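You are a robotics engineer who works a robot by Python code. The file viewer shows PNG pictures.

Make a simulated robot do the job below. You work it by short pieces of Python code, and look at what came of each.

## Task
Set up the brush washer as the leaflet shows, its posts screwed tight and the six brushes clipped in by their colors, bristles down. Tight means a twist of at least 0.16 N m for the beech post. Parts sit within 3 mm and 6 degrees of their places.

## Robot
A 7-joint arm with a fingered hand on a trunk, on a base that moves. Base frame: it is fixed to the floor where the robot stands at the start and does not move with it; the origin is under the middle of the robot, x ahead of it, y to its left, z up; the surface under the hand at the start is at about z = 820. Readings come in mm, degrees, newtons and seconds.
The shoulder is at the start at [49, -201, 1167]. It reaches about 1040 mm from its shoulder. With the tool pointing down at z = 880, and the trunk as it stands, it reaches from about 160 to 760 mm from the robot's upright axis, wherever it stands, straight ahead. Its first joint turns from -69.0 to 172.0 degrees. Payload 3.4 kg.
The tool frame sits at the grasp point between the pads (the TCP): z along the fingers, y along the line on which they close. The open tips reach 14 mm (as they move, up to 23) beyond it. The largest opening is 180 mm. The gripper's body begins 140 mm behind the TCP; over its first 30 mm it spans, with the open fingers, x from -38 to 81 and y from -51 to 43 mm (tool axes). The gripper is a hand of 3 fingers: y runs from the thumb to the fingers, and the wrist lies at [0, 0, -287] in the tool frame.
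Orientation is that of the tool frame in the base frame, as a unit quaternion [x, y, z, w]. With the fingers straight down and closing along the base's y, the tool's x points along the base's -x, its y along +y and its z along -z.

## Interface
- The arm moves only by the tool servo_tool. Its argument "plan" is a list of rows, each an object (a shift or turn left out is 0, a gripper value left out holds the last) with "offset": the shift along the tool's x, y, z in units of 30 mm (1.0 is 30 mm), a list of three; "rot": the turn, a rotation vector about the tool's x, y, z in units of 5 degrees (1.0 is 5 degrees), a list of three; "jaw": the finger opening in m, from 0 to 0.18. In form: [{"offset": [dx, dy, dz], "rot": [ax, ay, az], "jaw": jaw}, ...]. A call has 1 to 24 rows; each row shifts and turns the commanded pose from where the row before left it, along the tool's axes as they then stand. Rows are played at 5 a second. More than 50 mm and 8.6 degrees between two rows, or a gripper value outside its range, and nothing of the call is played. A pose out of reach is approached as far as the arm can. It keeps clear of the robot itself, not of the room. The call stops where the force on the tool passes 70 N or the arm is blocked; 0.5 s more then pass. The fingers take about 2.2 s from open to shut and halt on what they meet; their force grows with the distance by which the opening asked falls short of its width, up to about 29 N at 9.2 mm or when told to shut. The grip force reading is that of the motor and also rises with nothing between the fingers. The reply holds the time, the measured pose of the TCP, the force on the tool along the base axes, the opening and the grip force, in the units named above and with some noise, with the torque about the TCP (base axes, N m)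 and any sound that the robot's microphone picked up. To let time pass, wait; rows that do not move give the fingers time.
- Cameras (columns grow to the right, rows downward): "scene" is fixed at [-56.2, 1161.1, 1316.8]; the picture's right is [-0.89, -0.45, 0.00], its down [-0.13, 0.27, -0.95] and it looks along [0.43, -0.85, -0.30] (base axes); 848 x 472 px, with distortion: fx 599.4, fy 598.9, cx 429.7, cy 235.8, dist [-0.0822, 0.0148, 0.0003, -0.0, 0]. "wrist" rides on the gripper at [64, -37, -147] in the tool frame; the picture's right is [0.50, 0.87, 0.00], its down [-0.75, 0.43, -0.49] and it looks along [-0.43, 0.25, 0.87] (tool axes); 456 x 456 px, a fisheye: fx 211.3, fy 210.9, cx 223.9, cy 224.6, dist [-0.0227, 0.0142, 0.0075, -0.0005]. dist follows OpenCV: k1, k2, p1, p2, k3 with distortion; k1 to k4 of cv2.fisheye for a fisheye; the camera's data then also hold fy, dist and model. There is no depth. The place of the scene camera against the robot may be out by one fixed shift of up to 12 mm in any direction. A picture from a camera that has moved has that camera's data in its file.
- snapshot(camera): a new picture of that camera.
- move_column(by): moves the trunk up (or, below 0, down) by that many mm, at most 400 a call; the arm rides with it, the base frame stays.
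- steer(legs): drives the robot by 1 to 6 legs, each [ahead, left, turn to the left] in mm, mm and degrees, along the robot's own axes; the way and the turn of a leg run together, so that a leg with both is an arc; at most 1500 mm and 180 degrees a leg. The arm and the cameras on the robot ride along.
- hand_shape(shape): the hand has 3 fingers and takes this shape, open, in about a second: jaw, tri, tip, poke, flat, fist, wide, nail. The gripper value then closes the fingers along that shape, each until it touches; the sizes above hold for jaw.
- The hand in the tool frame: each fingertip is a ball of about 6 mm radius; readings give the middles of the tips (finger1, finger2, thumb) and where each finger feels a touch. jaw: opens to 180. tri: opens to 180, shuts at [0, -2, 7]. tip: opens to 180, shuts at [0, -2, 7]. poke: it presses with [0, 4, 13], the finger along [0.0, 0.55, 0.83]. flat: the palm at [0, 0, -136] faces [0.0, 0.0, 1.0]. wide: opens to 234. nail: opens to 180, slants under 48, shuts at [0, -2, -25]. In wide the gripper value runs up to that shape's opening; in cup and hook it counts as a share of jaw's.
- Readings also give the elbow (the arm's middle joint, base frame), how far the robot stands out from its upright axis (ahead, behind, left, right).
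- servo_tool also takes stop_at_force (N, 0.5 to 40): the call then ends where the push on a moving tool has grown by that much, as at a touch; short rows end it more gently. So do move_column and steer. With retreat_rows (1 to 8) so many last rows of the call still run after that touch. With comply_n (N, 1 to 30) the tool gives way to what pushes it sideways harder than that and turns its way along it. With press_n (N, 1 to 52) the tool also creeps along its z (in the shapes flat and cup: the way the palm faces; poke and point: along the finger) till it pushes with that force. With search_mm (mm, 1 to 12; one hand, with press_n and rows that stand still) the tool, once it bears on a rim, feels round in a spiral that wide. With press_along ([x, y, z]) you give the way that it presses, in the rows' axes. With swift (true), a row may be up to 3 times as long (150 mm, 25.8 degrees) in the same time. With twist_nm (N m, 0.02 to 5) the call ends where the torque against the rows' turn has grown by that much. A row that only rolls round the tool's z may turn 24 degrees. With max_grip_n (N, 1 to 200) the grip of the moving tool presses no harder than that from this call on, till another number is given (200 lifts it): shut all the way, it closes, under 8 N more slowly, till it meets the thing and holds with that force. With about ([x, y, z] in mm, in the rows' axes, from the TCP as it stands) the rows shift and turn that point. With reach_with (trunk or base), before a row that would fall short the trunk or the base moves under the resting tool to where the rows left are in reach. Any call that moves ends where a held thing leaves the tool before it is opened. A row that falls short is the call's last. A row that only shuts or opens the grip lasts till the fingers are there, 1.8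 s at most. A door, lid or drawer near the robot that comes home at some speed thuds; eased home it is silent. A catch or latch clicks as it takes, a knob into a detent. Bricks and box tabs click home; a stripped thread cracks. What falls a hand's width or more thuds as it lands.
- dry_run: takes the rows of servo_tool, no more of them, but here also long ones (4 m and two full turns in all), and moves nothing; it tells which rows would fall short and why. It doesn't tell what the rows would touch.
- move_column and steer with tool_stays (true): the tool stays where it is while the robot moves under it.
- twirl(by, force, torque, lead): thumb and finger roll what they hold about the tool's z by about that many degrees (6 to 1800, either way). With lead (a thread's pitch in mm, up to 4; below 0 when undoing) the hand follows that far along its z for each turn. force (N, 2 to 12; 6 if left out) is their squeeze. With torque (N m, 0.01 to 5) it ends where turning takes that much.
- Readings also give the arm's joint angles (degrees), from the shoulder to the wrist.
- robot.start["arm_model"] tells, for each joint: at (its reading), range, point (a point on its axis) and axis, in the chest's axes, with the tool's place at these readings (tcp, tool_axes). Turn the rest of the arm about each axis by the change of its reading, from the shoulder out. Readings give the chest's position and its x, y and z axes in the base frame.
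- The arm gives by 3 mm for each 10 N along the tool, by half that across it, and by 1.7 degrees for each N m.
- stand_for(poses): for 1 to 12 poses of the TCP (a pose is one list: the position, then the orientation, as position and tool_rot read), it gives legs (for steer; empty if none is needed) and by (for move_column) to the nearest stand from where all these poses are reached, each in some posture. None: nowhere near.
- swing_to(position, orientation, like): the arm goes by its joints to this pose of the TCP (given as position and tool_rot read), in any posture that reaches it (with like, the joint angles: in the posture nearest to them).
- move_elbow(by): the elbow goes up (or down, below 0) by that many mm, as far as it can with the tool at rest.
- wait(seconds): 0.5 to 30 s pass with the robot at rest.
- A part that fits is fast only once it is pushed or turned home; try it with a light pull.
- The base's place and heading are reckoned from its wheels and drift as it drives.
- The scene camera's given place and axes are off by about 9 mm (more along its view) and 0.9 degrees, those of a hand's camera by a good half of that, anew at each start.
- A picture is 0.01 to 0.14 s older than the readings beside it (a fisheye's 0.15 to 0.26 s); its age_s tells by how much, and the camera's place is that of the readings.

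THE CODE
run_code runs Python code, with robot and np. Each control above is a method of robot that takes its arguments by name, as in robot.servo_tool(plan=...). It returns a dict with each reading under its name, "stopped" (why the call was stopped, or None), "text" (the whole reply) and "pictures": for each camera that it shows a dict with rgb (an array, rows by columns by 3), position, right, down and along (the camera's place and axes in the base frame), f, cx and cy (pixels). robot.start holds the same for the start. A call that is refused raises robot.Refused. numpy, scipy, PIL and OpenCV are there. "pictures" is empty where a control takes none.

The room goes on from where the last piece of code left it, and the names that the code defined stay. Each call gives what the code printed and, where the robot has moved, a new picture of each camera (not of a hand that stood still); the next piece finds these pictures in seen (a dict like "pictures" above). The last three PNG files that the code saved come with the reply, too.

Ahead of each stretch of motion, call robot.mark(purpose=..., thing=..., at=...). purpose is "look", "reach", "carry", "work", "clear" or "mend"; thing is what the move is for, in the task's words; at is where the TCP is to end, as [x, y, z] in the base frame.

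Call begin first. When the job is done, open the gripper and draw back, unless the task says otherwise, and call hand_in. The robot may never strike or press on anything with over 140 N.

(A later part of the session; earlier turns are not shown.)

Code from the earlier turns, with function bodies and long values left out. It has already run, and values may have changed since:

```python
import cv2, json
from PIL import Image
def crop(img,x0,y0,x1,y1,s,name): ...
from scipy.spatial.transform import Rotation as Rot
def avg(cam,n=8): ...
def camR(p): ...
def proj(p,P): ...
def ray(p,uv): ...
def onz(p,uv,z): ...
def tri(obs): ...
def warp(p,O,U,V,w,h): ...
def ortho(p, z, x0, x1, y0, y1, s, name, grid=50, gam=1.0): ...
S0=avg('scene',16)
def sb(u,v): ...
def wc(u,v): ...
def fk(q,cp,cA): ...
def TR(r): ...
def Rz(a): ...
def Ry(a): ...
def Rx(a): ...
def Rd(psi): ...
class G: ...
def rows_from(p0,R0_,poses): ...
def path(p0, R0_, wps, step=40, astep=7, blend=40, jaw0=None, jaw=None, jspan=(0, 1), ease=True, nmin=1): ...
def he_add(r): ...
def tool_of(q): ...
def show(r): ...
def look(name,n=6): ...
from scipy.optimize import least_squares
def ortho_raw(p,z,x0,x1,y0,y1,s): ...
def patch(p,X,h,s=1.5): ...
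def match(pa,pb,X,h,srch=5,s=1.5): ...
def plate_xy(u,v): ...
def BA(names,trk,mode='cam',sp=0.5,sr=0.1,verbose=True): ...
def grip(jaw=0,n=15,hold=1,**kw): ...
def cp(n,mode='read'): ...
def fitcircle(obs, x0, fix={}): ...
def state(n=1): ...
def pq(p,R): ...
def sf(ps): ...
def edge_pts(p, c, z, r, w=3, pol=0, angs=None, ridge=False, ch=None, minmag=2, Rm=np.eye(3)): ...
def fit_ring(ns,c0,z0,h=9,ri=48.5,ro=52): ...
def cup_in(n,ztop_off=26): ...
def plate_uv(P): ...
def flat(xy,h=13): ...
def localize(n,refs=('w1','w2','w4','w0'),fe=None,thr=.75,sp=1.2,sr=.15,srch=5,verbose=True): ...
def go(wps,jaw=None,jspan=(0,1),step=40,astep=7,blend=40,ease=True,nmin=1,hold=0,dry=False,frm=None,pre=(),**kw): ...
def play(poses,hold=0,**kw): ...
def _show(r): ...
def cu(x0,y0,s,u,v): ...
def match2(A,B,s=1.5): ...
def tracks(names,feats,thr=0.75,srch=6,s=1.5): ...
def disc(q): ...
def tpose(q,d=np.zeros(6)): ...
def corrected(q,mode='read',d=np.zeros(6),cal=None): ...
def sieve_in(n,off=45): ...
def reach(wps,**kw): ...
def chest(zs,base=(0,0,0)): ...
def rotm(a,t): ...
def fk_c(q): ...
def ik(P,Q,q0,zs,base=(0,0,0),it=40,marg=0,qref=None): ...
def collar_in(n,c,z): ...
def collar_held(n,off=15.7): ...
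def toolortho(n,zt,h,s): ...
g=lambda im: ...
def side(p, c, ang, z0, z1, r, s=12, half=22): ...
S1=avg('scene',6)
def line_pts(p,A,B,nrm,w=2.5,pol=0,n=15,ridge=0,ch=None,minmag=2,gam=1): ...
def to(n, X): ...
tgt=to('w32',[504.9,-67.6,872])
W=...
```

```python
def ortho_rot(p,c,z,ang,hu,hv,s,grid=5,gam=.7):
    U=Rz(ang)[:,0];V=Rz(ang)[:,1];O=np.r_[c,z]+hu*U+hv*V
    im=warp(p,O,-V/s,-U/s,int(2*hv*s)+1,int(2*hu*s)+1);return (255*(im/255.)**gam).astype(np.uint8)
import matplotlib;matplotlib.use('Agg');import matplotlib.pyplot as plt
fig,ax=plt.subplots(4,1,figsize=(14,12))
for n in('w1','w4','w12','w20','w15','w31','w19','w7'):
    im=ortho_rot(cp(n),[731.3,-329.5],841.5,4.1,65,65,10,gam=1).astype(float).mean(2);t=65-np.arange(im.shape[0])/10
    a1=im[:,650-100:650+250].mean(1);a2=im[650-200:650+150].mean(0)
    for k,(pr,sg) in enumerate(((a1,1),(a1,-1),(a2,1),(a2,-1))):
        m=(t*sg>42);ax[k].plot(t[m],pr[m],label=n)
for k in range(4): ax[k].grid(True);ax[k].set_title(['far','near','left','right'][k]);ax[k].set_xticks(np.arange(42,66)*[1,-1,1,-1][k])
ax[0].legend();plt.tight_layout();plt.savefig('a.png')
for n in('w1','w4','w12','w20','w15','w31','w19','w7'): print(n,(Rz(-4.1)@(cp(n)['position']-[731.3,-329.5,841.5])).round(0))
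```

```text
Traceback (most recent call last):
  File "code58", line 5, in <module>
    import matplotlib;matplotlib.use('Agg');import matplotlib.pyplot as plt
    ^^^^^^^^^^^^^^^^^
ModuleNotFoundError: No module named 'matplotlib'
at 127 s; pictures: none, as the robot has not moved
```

```python
ns=('w1','w4','w12','w20','w15','w31','w19','w7');rows_=[]
for n in ns:
    im=ortho_rot(cp(n),[731.3,-329.5],841.5,4.1,65,65,20,gam=1).astype(float).mean(2);N=im.shape[0];c=N//2
    a1=im[:,c-200:c+500].mean(1);a2=im[c-400:c+300].mean(0)
    segs=[a1[:420],a1[::-1][:420],a2[:420],a2[::-1][:420]]  # 65 -> 44
    row=[]
    for s_ in segs:
        s_=(s_-s_.min())/(s_.max()-s_.min()+1e-6);b=np.tile((s_*200+30).astype(np.uint8),(100,1));b=np.dstack([b]*3).copy()
        cv2.polylines(b,[np.c_[np.arange(420),95-s_*75].astype(np.int32)],False,(255,255,0),1)
        for t in range(45,65):
            x=(65-t)*20;cv2.line(b,(x,0),(x,100 if t%5==0 else 8),(255,0,0),1)
            if t%5==0: cv2.putText(b,str(t),(x+2,20),0,.4,(255,0,0),1)
        row.append(b)
    rows_.append(np.hstack(row));print(n,(Rz(-4.1)@(cp(n)['position']-[731.3,-329.5,841.5])).round(0))
Image.fromarray(np.vstack(rows_)).save('a.png')
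```

```text
w1 [-171.   85.  316.]
w4 [ -43. -181.  232.]
w12 [-61.  77. 187.]
w20 [-64.  81. 197.]
w15 [-66. 188. 284.]
w31 [-62.  79. 231.]
w19 [-65.  78. 286.]
w7 [-67. 187. 202.]
at 127 s; pictures: a.png
```

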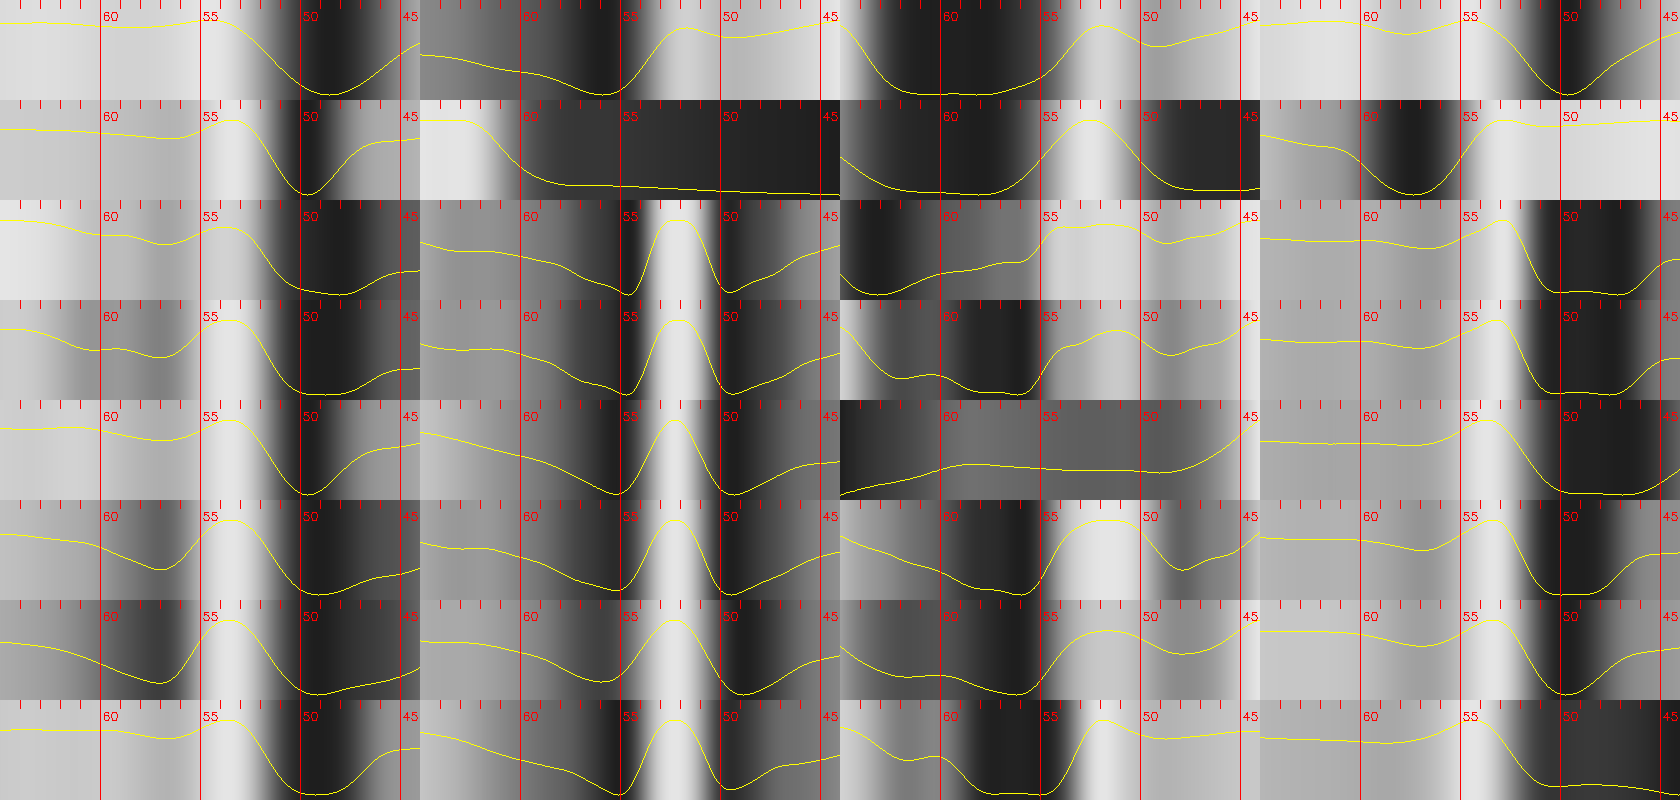

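```python
t=G.cmd[0]+[-.3,.2,0]
r=go([([t[0],t[1],892],Rd(4.9)),([t[0],t[1],874],Rd(4.9))],step=4.5,blend=0,ease=False,stop_at_force=4)
look('w36');localize('w36')
p=cp('w36');print(p['P']);ortho(p,887,660,800,-400,-260,7,'a.png',grid=10,gam=.6)
```

```text
t 128.2 p [ 731.1 -335.3  889.3] z [ 0.  0. -1.] y [-0.086  0.996  0.   ] F [-0.4, 0.1, 1.5] T [0.01, 0.02, -0.03] open 97.4 gf 7.1 stop stopped in row 4: the force on the tool changed by as much as was asked; the commanded pose now lies on the row's line, as far along as the tool got
   q [79.1, 27.8, -93.6, 46.8, 88.4, -76.8, -75.4] tips [[54.3, 30.4, 7.8], [-54.4, 28.4, 6.7], [0.5, -48.7, 7.2]] {'touch': [[49.6, 29.8, 6.3], [-49.9, 29.4, 6.8], [-0.1, -44.3, 7.4]]}
   err [-0.9  0.   0. ] [0.   0.   0.03]
w36 [ 730.9 -334.5  888.8]
loc w36 13 D [ 1.24 -0.41 -0.14 -0.04  0.02  0.  ] med 0.16
[ 732.30180368 -335.74869111  888.803611  ]
at 128 s; pictures: scene, wrist, a.png
```

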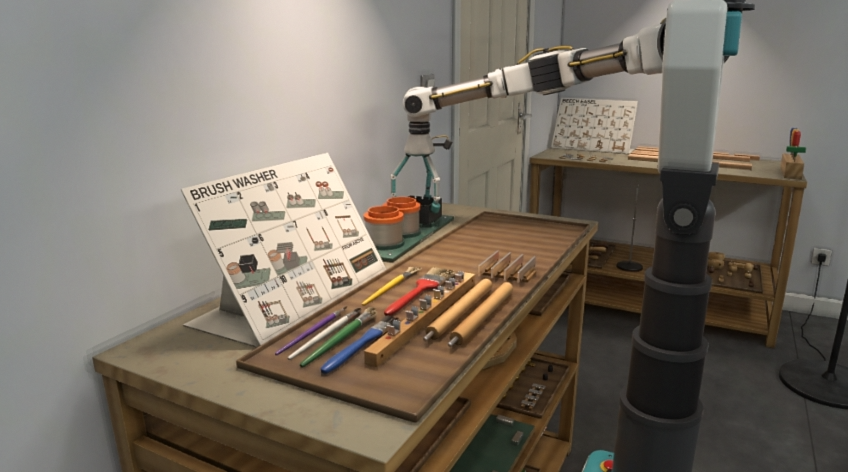

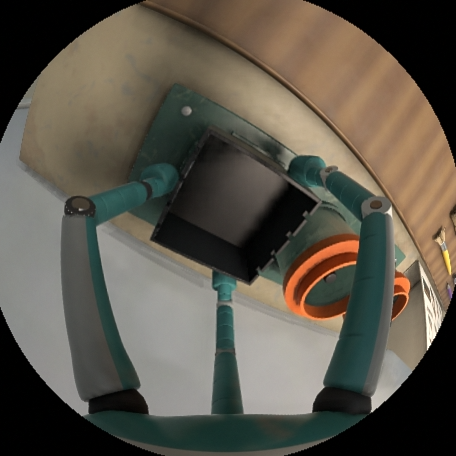

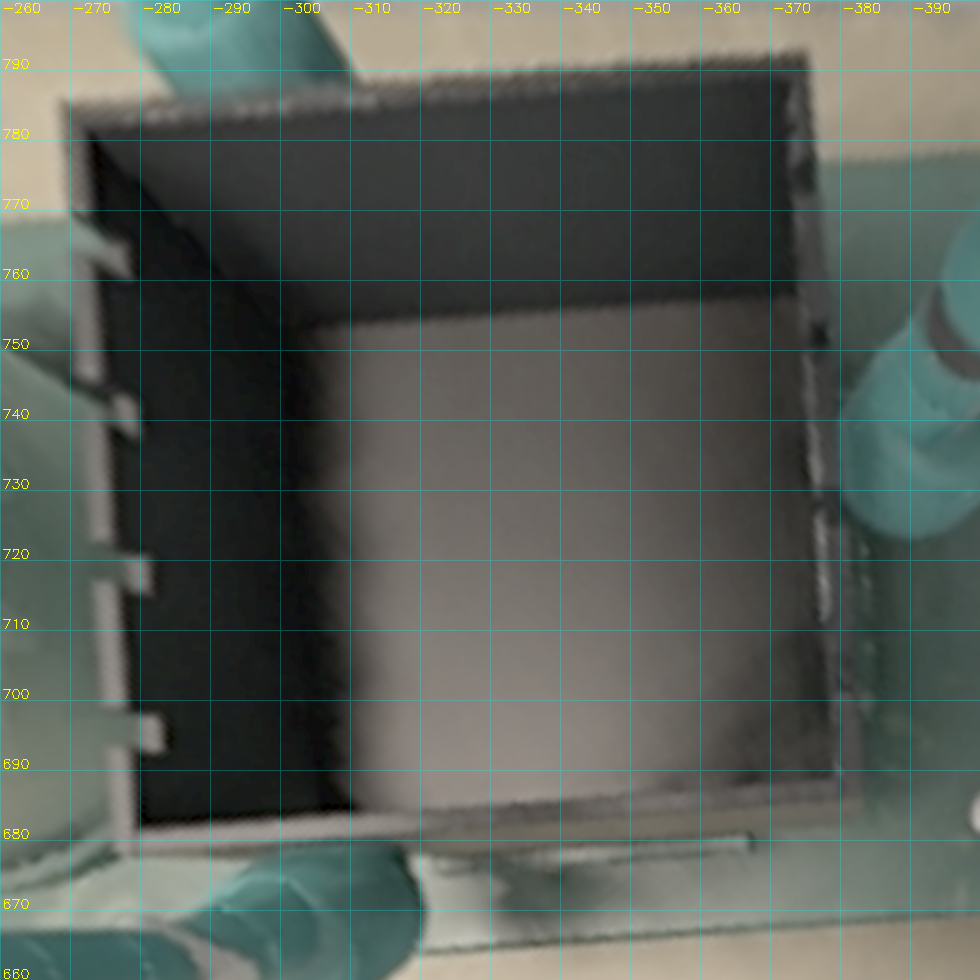

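```python
def fit_lines(obs,pose0,free=(0,1,2,3,4,5),prior=None):
    # obs: (pic, pixel list, A, B) with A,B in the object's frame; pose: x,y,z, rotvec(deg) applied in the base frame on R0
    P0,Q0=pose0;free=list(free)
    rays=[(p['position'],np.array([ray(p,uv) for uv in e]),np.array(A,float),np.array(B,float)) for p,e,A,B in obs if len(e)]
    def get(x):
        v=np.zeros(6);v[free]=x;return np.array(P0)+v[:3],Rot.from_rotvec(np.radians(v[3:])).as_matrix()@Q0
    def res(x):
        P,Q=get(x);r=[]
        for c,rr,A,B in rays:
            a=P+Q@A-c;b=P+Q@B-c;n=np.cross(a,b);n/=np.linalg.norm(n);r.append(rr@n*211)
        r=np.concatenate(r)
        if prior is not None: r=np.r_[r,.3*x/np.array(prior)[free]]
        return r
    s=least_squares(res,np.zeros(len(free)),loss='soft_l1',f_scale=.25);P,Q=get(s.x)
    return P,Q,np.median(abs(s.fun))
def tub_fit(n,P,Q,h=50):
    p=cp(n)
    for w in(2.5,1.3):
        obs=[]
        # inner top edges (rim brighter than the inside) and the far outer edge
        for A,B,nr,pol in(([h-3,-40,0],[h-3,40,0],[1,0,0],1),([-h+3,5,0],[-h+3,44,0],[-1,0,0],1),([-44,h-3,0],[44,h-3,0],[0,1,0],1),([h,-46,0],[h,5,0],[1,0,0],1),([h,40,0],[h,48,0],[1,0,0],1),([15,-h,0],[47,-h,0],[0,-1,0],1),([-47,h,0],[47,h,0],[0,1,0],0)):
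            e=line_pts(p,P+Q@A,P+Q@B,Q@nr,w,pol,n=20,minmag=4,gam=.6);obs.append((p,e,A,B))
        P,Q,m=fit_lines(obs,(P,Q))
    return P,Q,m
for n,P,an in(('w34',[505.3,-62.4,878.5],0),('w35',[732.3,-330.2,902.4],3.1),('w36',[731.6,-329.2,896],4)):
    P,Q,m=tub_fit(n,np.array(P),Rz(an));print(n,P.round(1),Rot.from_matrix(Q).as_euler('xyz',degrees=True).round(2),round(m,2),'bottom',(P+Q@[0,0,-54]).round(1))
Ts=[]
r=robot.servo_tool(plan=[{},{},{}]);show(r)
```

```text
w34 [504.7 -62.1 879.1] [-0.94 -0.96 -0.91] 0.16 bottom [505.6 -63.  825.1]
w35 [ 731.8 -330.2  902.5] [-0.09 -0.3   3.09] 0.12 bottom [ 732.1 -330.3  848.5]
w36 [ 731.2 -329.5  897. ] [0.09 0.01 4.2 ] 0.11 bottom [ 731.1 -329.4  843. ]
t 128.9 p [ 731.2 -335.4  889.2] z [ 0.  0. -1.] y [-0.086  0.996  0.   ] F [-0.7, 0.8, 0.9] T [0.07, 0.02, -0.05] open 97.4 gf 6.5 stop None
   q [79.1, 27.9, -93.6, 47.0, 88.4, -76.8, -75.3] tips [[54.3, 30.4, 7.8], [-54.4, 28.4, 6.7], [0.5, -48.7, 7.2]] {'mean force': [-0.19, -0.82, 1.2], 'touch': [[50.2, 30.7, 7.2], [-49.4, 29.3, 6.9], [0.0, -44.6, 6.7]]}
at 129 s; pictures: scene, wrist
```

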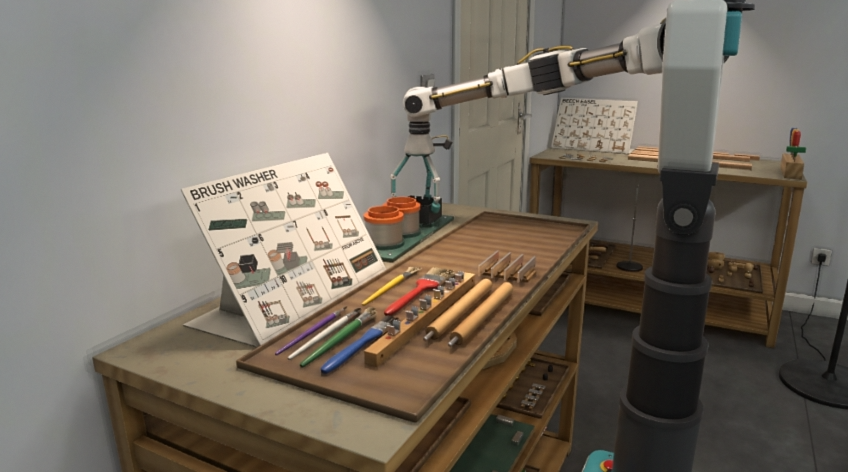

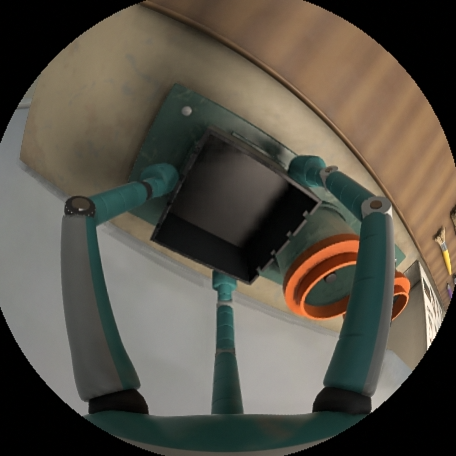

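```python
t=G.cmd[0]+[.6,-1.1,0]
r=go([([t[0],t[1],890.5],Rd(4.8)),([t[0],t[1],875],Rd(4.8))],step=2.5,blend=0,ease=False,stop_at_force=4)
look('w37');localize('w37');p=cp('w37')
P,Q,m=tub_fit('w37',p['P']+[-1,6,8],Rz(4));print(P.round(1),Rot.from_matrix(Q).as_euler('xyz',degrees=True).round(2),round(m,2))
```

```text
t 130.3 p [ 731.4 -335.6  889. ] z [-0.002 -0.    -1.   ] y [-0.088  0.996  0.   ] F [0.5, 0.2, 0.6] T [0.06, 0.0, -0.03] open 97.3 gf 7.1 stop stopped in row 4: the force on the tool changed by as much as was asked; the commanded pose now lies on the row's line, as far along as the tool got
   q [78.9, 27.8, -93.3, 46.5, 88.3, -76.9, -75.7] tips [[54.3, 30.4, 7.8], [-54.5, 29.2, 6.8], [0.5, -48.7, 7.2]] {'touch': [[50.1, 30.1, 7.3], [-49.4, 29.8, 7.1], [0.3, -43.8, 6.4]]}
   err [-1.2  0.8  0. ] [-0.    0.11  0.24]
w37 [ 732.1 -335.6  888.9]
loc w37 14 D [ 0.66 -0.27 -0.14 -0.03  0.04 -0.04] med 0.25
[ 731.7 -329.6  894.1] [ 0.55 -2.8   4.54] 0.14
at 130 s; pictures: scene, wrist
```

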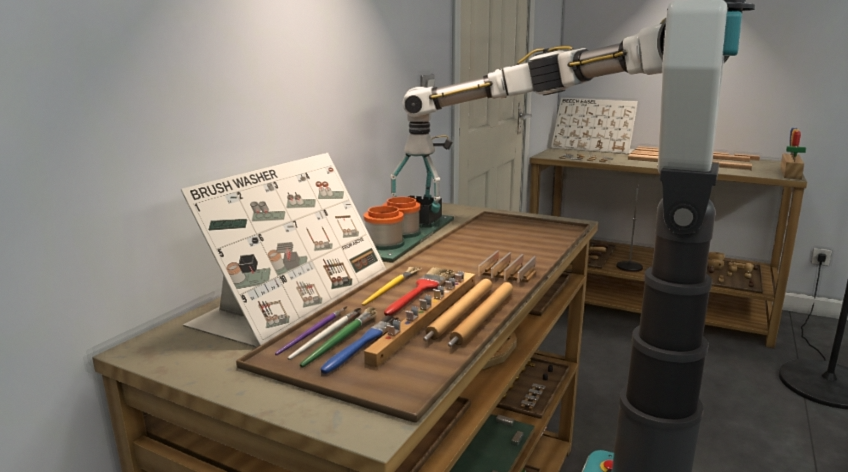

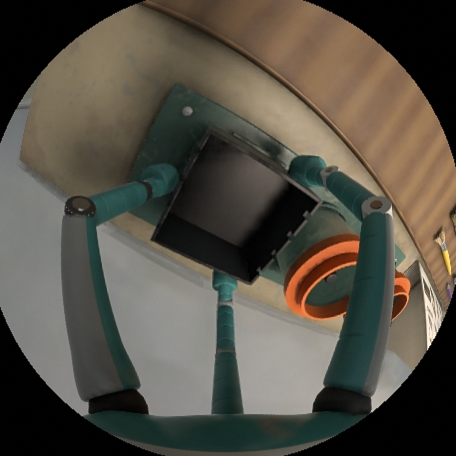

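```python
print(p['P'])
t=G.cmd[0]+[0,-1.3,0]
r=go([([t[0],t[1],891],Rd(4.6)),([t[0],t[1],875],Rd(4.6))],step=2.5,blend=0,ease=False,stop_at_force=4)
look('w38');localize('w38');p=cp('w38');print(p['P'])
P,Q,m=tub_fit('w38',p['P']+[-1,6,8],Rz(4));print(P.round(1),Rot.from_matrix(Q).as_euler('xyz',degrees=True).round(2),round(m,2))
```

```text
[ 732.49064016 -336.29004217  888.71158518]
t 131.9 p [ 732.9 -338.6  887. ] z [-0.006  0.002 -1.   ] y [-0.076  0.997  0.002] F [-0.6, -0.2, 1.7] T [0.06, 0.12, -0.02] open 97.8 gf 6.9 stop stopped in row 5: the force on the tool changed by as much as was asked; the commanded pose now lies on the row's line, as far along as the tool got
   q [78.8, 27.3, -92.9, 45.3, 88.3, -77.2, -76.0] tips [[53.7, 30.3, 8.3], [-54.5, 29.2, 6.8], [0.5, -48.7, 7.2]] {'touch': [[49.8, 29.7, 8.3], [-49.8, 30.4, 7.1], [0.3, -43.5, 7.1]]}
   err [ 0.3 -0.9  0. ] [ 0.1   0.35 -0.24]
w38 [ 731.6 -337.9  886.4]
loc w38 14 D [-0.03  0.69  0.82 -0.03 -0.03  0.05] med 0.17
[ 732.30403874 -338.01123206  887.39780063]
[ 731.4 -330.3  895.6] [-0.88  0.22  3.16] 0.15
at 132 s; pictures: scene, wrist
```

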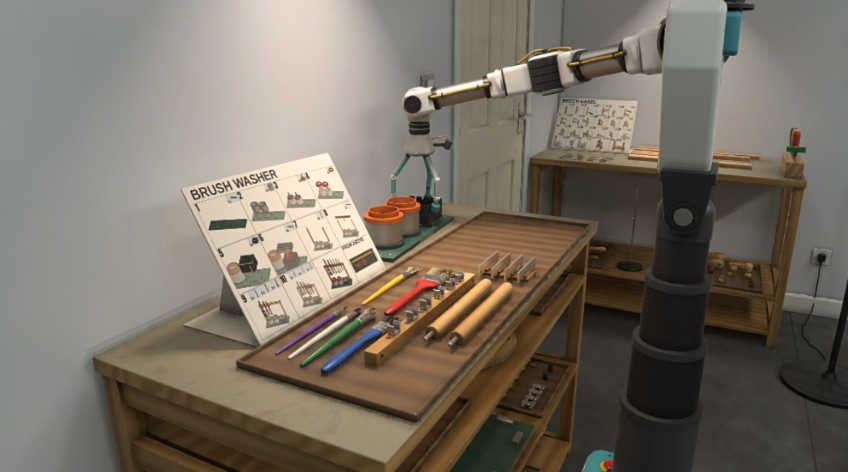

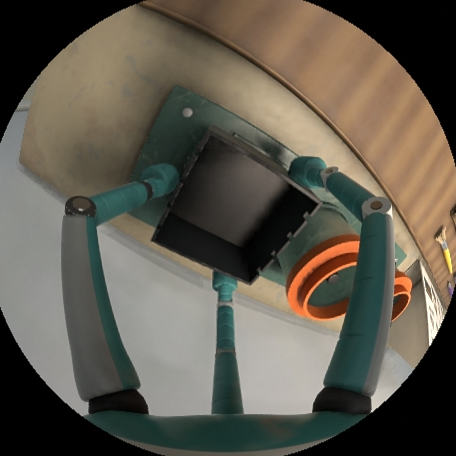

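```python
t=G.cmd[0]+[1.1,.2,0]
r=go([([t[0],t[1],888.5],Rd(5.0)),([t[0],t[1],875],Rd(5.0))],step=2.5,blend=0,ease=False,stop_at_force=4)
look('w39');localize('w39');p=cp('w39');print(p['P'])
P,Q,m=tub_fit('w39',p['P']+[-1,7,8],Rz(4));print(P.round(1),Rot.from_matrix(Q).as_euler('xyz',degrees=True).round(2),round(m,2))
```

```text
t 134.1 p [ 733.7 -338.7  880.4] z [ 0.002  0.    -1.   ] y [-0.086  0.996 -0.   ] F [-1.1, 0.8, 0.3] T [0.02, 0.0, -0.02] open 97.8 gf 7.0 stop stopped in row 7: the force on the tool changed by as much as was asked; the commanded pose now lies on the row's line, as far along as the tool got
   q [77.9, 26.9, -92.5, 44.6, 87.6, -76.1, -76.7] tips [[54.2, 30.6, 7.2], [-54.5, 29.2, 6.8], [-0.3, -48.7, 7.3]] {'touch': [[49.5, 30.9, 8.3], [-49.6, 30.0, 7.5], [-0.1, -42.5, 6.2]]}
   err [ 0.  -1.2  0. ] [ 0.   -0.11 -0.07]
w39 [ 734.6 -337.2  878.9]
loc w39 15 D [ 0.17  0.42 -0.8  -0.04 -0.02 -0.04] med 0.17
[ 734.38410875 -337.97086881  878.74463545]
[ 732.7 -330.6  887. ] [-0.11 -0.11  4.05] 0.12
at 134 s; pictures: scene, wrist
```

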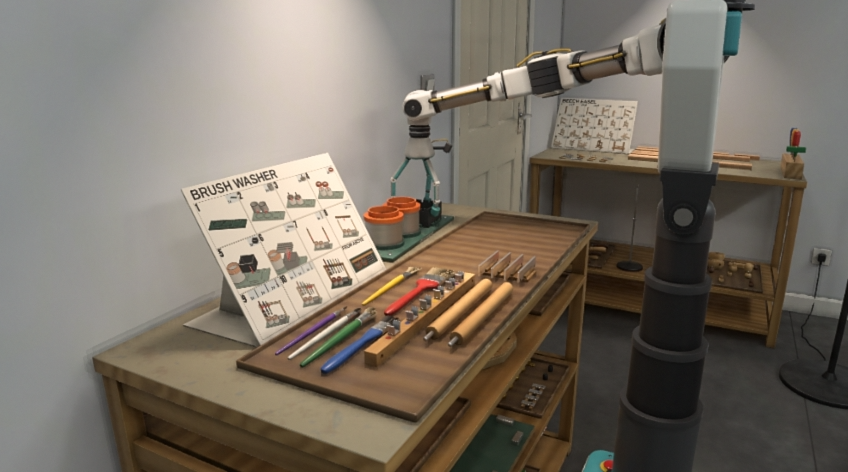

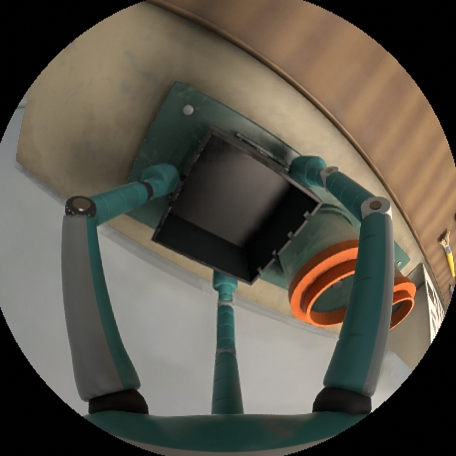

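```python
def vplane(p,x,y0,y1,z0,z1,s,gam=.6):
    im=warp(p,[x,y1,z1],[0,-1/s,0],[0,0,-1/s],int((y1-y0)*s),int((z1-z0)*s));im=(255*(im/255.)**gam).astype(np.uint8).copy()
    for z in range(int(z0),int(z1)+1,5):
        r=int((z1-z)*s);cv2.line(im,(0,r),(15,r),(0,255,255),1);cv2.putText(im,str(z),(16,r+4),0,.4,(0,255,255),1)
    for y in range(int(y0),int(y1)+1,10):
        c=int((y1-y)*s);cv2.line(im,(c,0),(c,10),(0,255,255),1);cv2.putText(im,str(y),(c+2,20),0,.4,(0,255,255),1)
    return im
ims=[ortho(cp(n),858,295,425,-130,10,4,None,grid=10,gam=1) for n in('w0','w21','w22','w27','w32','w33')]
Image.fromarray(np.vstack([np.hstack(ims[:3]),np.hstack(ims[3:])])).save('a.png')
Image.fromarray(np.vstack([vplane(cp('w32'),321,-130,10,820,865,8),vplane(cp('w33'),351,-130,10,820,865,8),vplane(cp('w27'),407,-130,10,820,865,8),vplane(cp('w28'),407,-130,10,820,865,8)])).save('b.png')
ortho(cp('w39'),887,670,795,-395,-270,9,'c.png',grid=10,gam=.55)
```

```text
at 134 s; pictures: a.png, b.png, c.png
```

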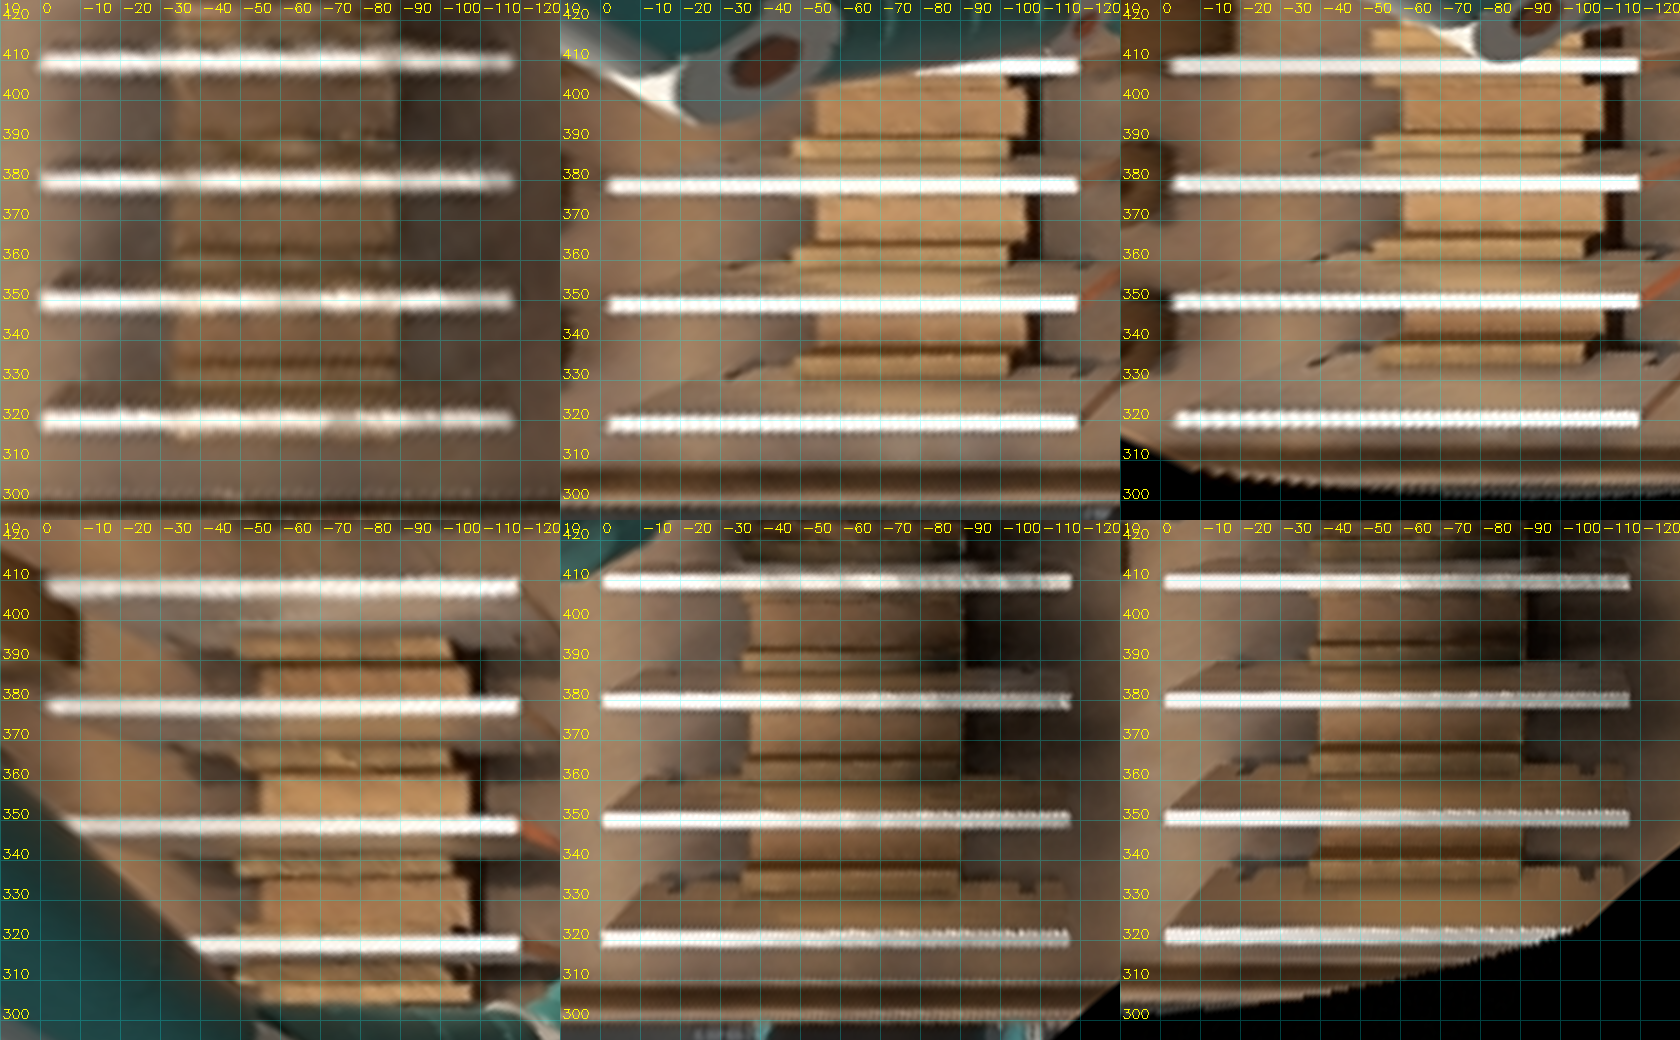

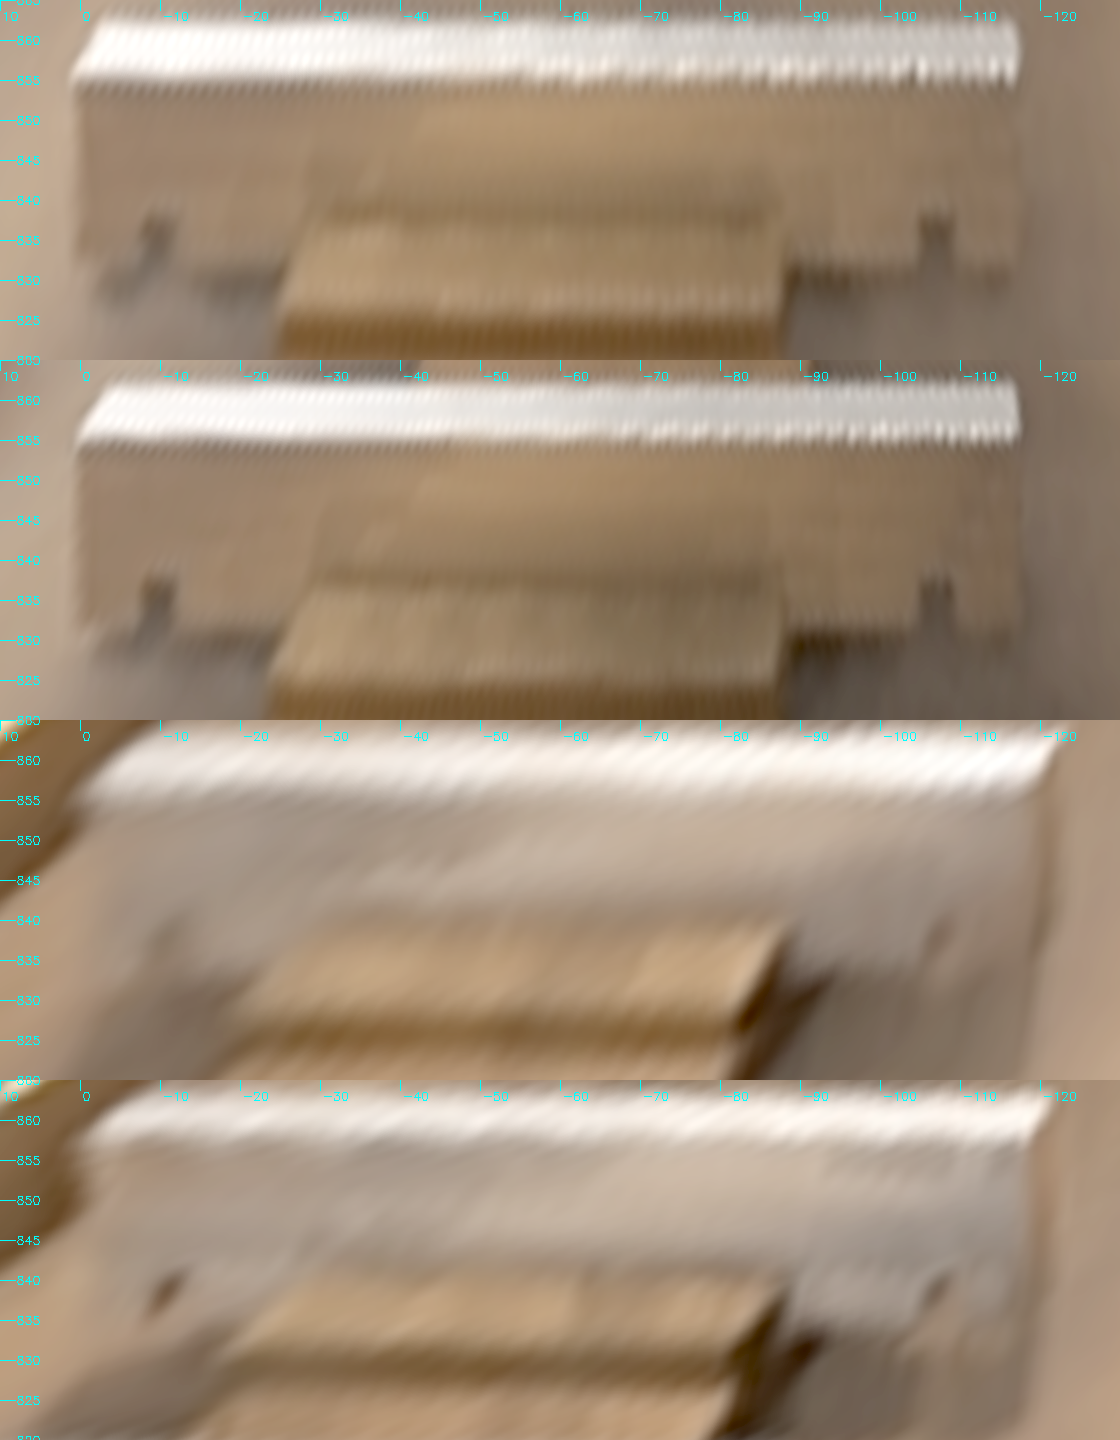

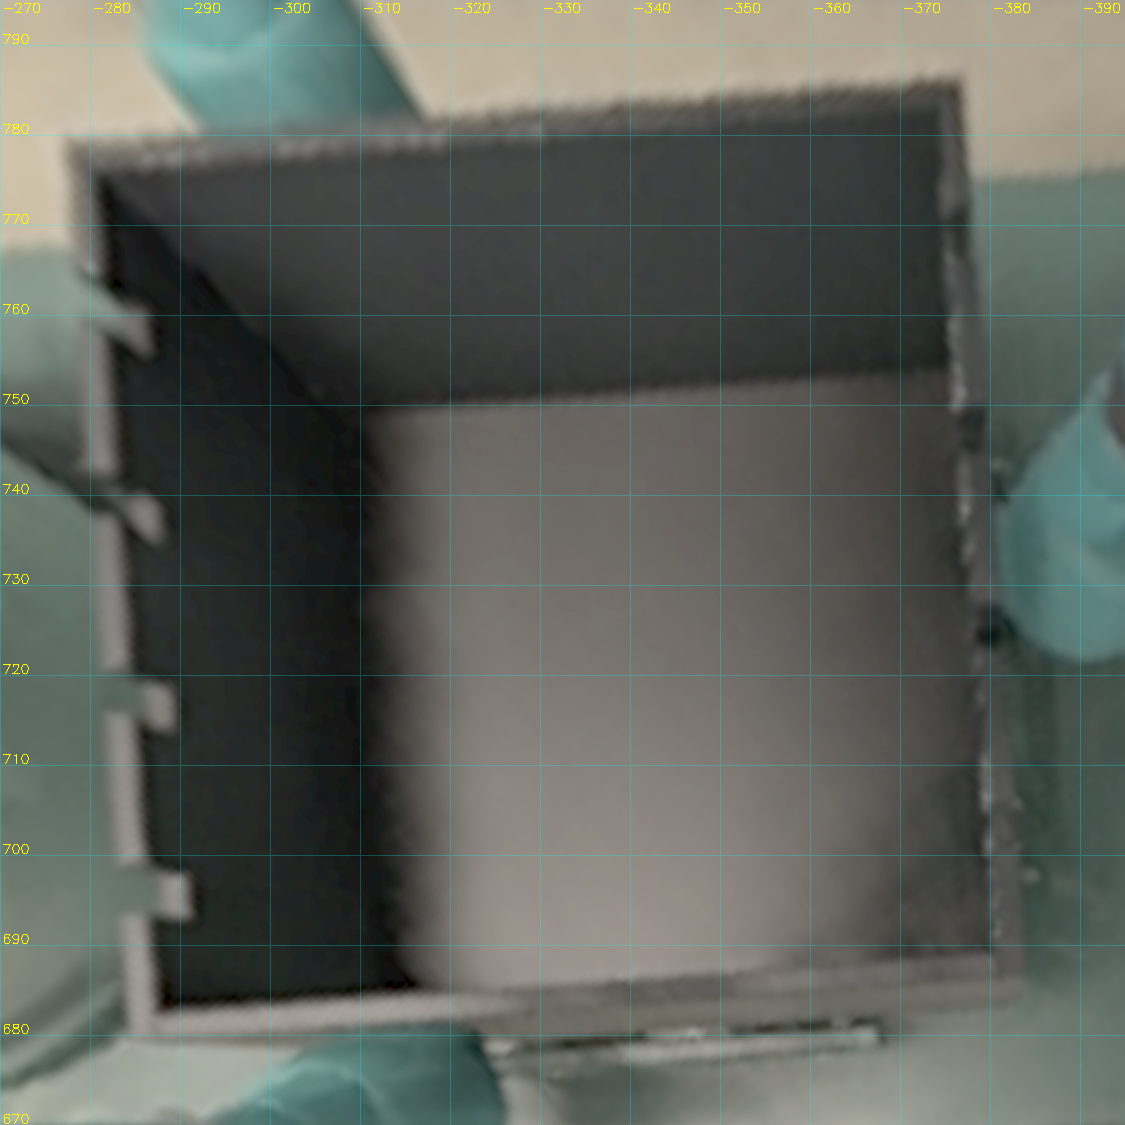

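```python
def fplane(n,ang,s=5):
    p=cp(n);R=p['R'];U=R@np.array([np.cos(np.radians(ang)),np.sin(np.radians(ang)),0]);O=p['P']-10*U-90*R[:,2]
    im=warp(p,O,U/s,R[:,2]/s,100*s,115*s).copy();ov=im.copy()
    for r_ in range(-10,90,10): cv2.line(ov,((r_+10)*s,0),((r_+10)*s,115*s),(255,255,0),1);cv2.putText(im,str(r_),((r_+10)*s+2,12),0,.4,(255,255,0),1)
    for z in range(-90,25,10): cv2.line(ov,(0,(z+90)*s),(100*s,(z+90)*s),(255,255,0),1);cv2.putText(im,str(z),(2,(z+90)*s-2),0,.4,(255,255,0),1)
    im=cv2.addWeighted(im,.75,ov,.25,0);t=p['tips'][2 if ang==-90 else 0]
    cv2.circle(im,(int((np.hypot(t[0],t[1])+10)*s),int((t[2]+90)*s)),6*s,(255,0,0),1);return im
Image.fromarray(np.vstack([np.hstack([fplane(n,a_) for n in('w3','w14','w18')]) for a_ in(-90,30)])).save('a.png')
crop(S1['rgb'],355,140,435,240,12,'b.png')
```

```text
at 134 s; pictures: a.png, b.png
```

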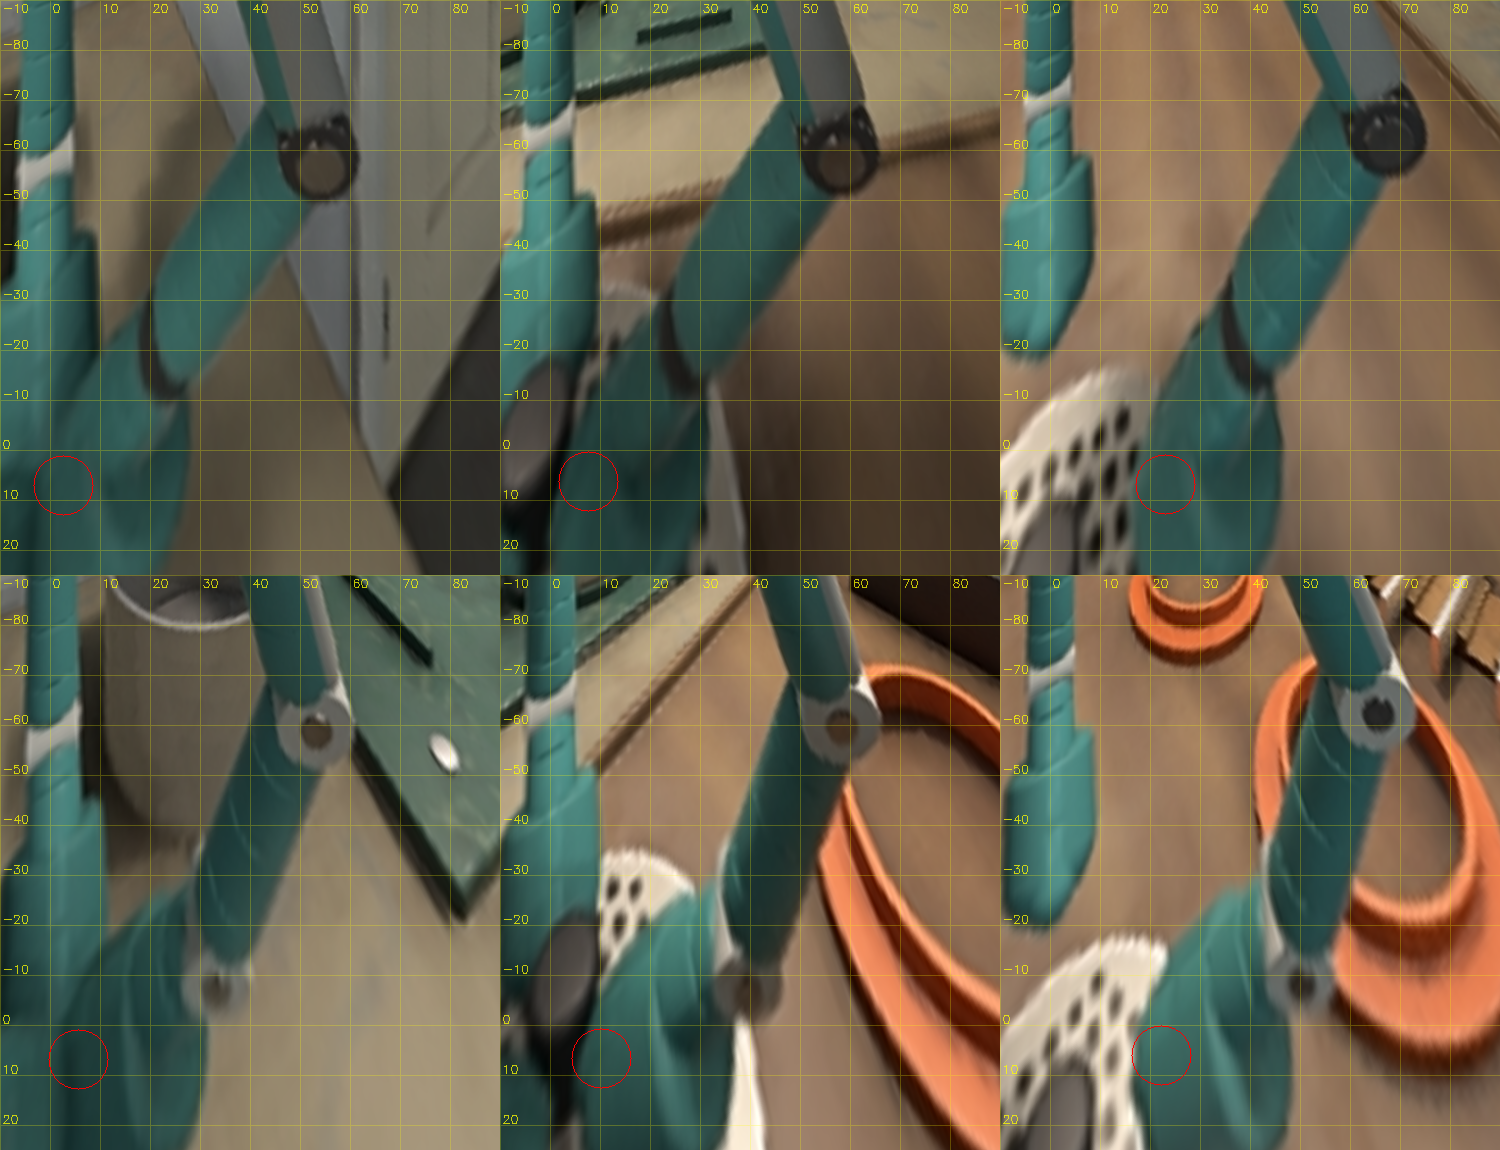

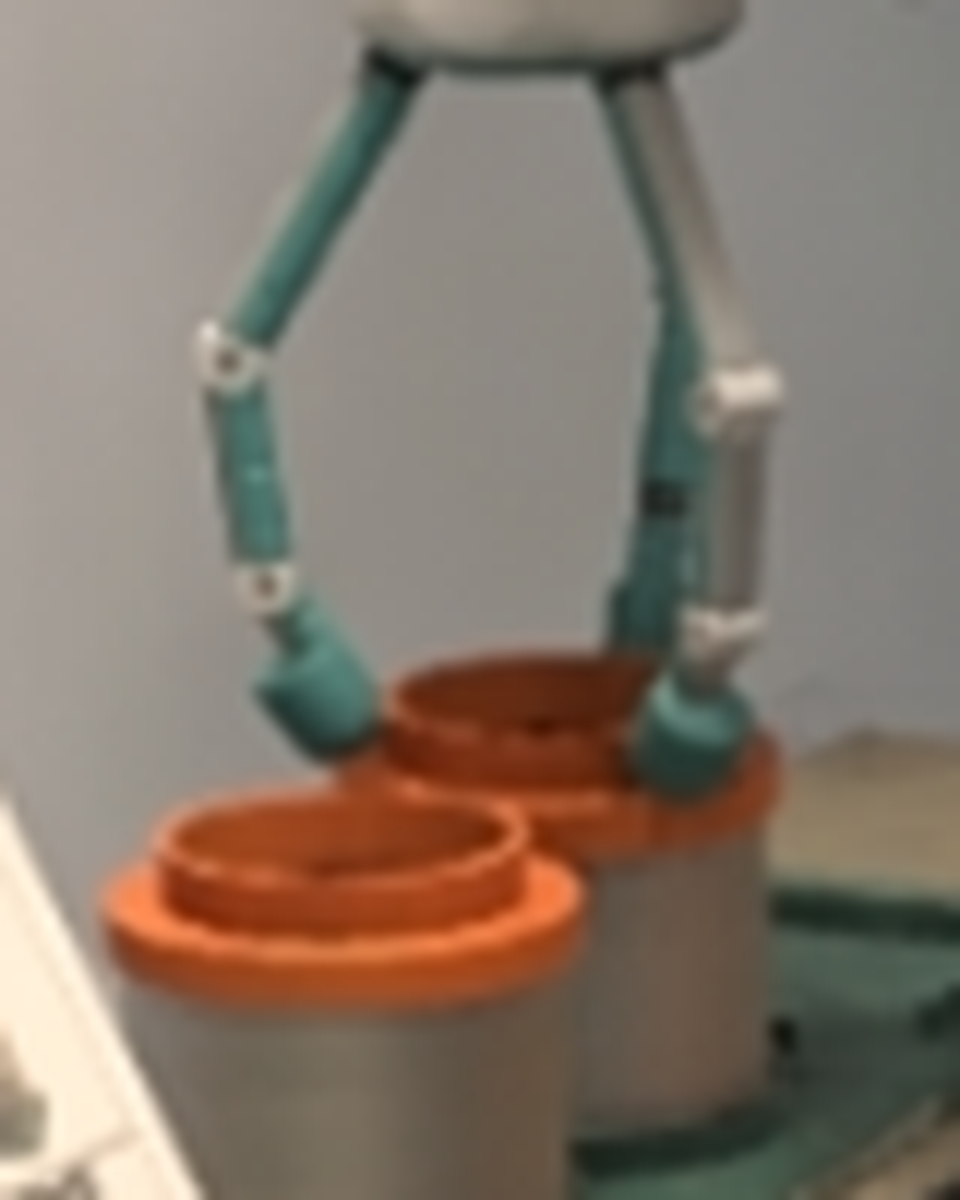

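```python
im=G.pics['w18']['rgb'];g2=(255*(im/255.)**.55).astype(np.uint8);crop(g2,240,0,400,150,8,'a.png')
im=G.pics['w27']['rgb'];g2=(255*(im/255.)**.55).astype(np.uint8);crop(g2,225,10,385,170,8,'b.png')
# scene camera: refine with known points
kp=[([715.5,-108.3,908.5],None)]
def onx(p,uv,x):
    r=ray(p,uv);t=(x-p['position'][0])/r[0];return p['position']+t*r
def ony(p,uv,y):
    r=ray(p,uv);t=(y-p['position'][1])/r[1];return p['position']+t*r
crop((255*(S0['rgb']/255.)**.6).astype(np.uint8),380,200,640,472,5,'c.png')
for uv in[(584,279),(577,364),(570,444),(568,455)]: print(uv,ony(S0,uv,-585).round(0))
```

```text
(584, 279) [ 286. -585.  640.]
(577, 364) [ 285. -585.  344.]
(570, 444) [ 283. -585.   34.]
(568, 455) [ 286. -585.  -12.]
at 134 s; pictures: a.png, b.png, c.png
```

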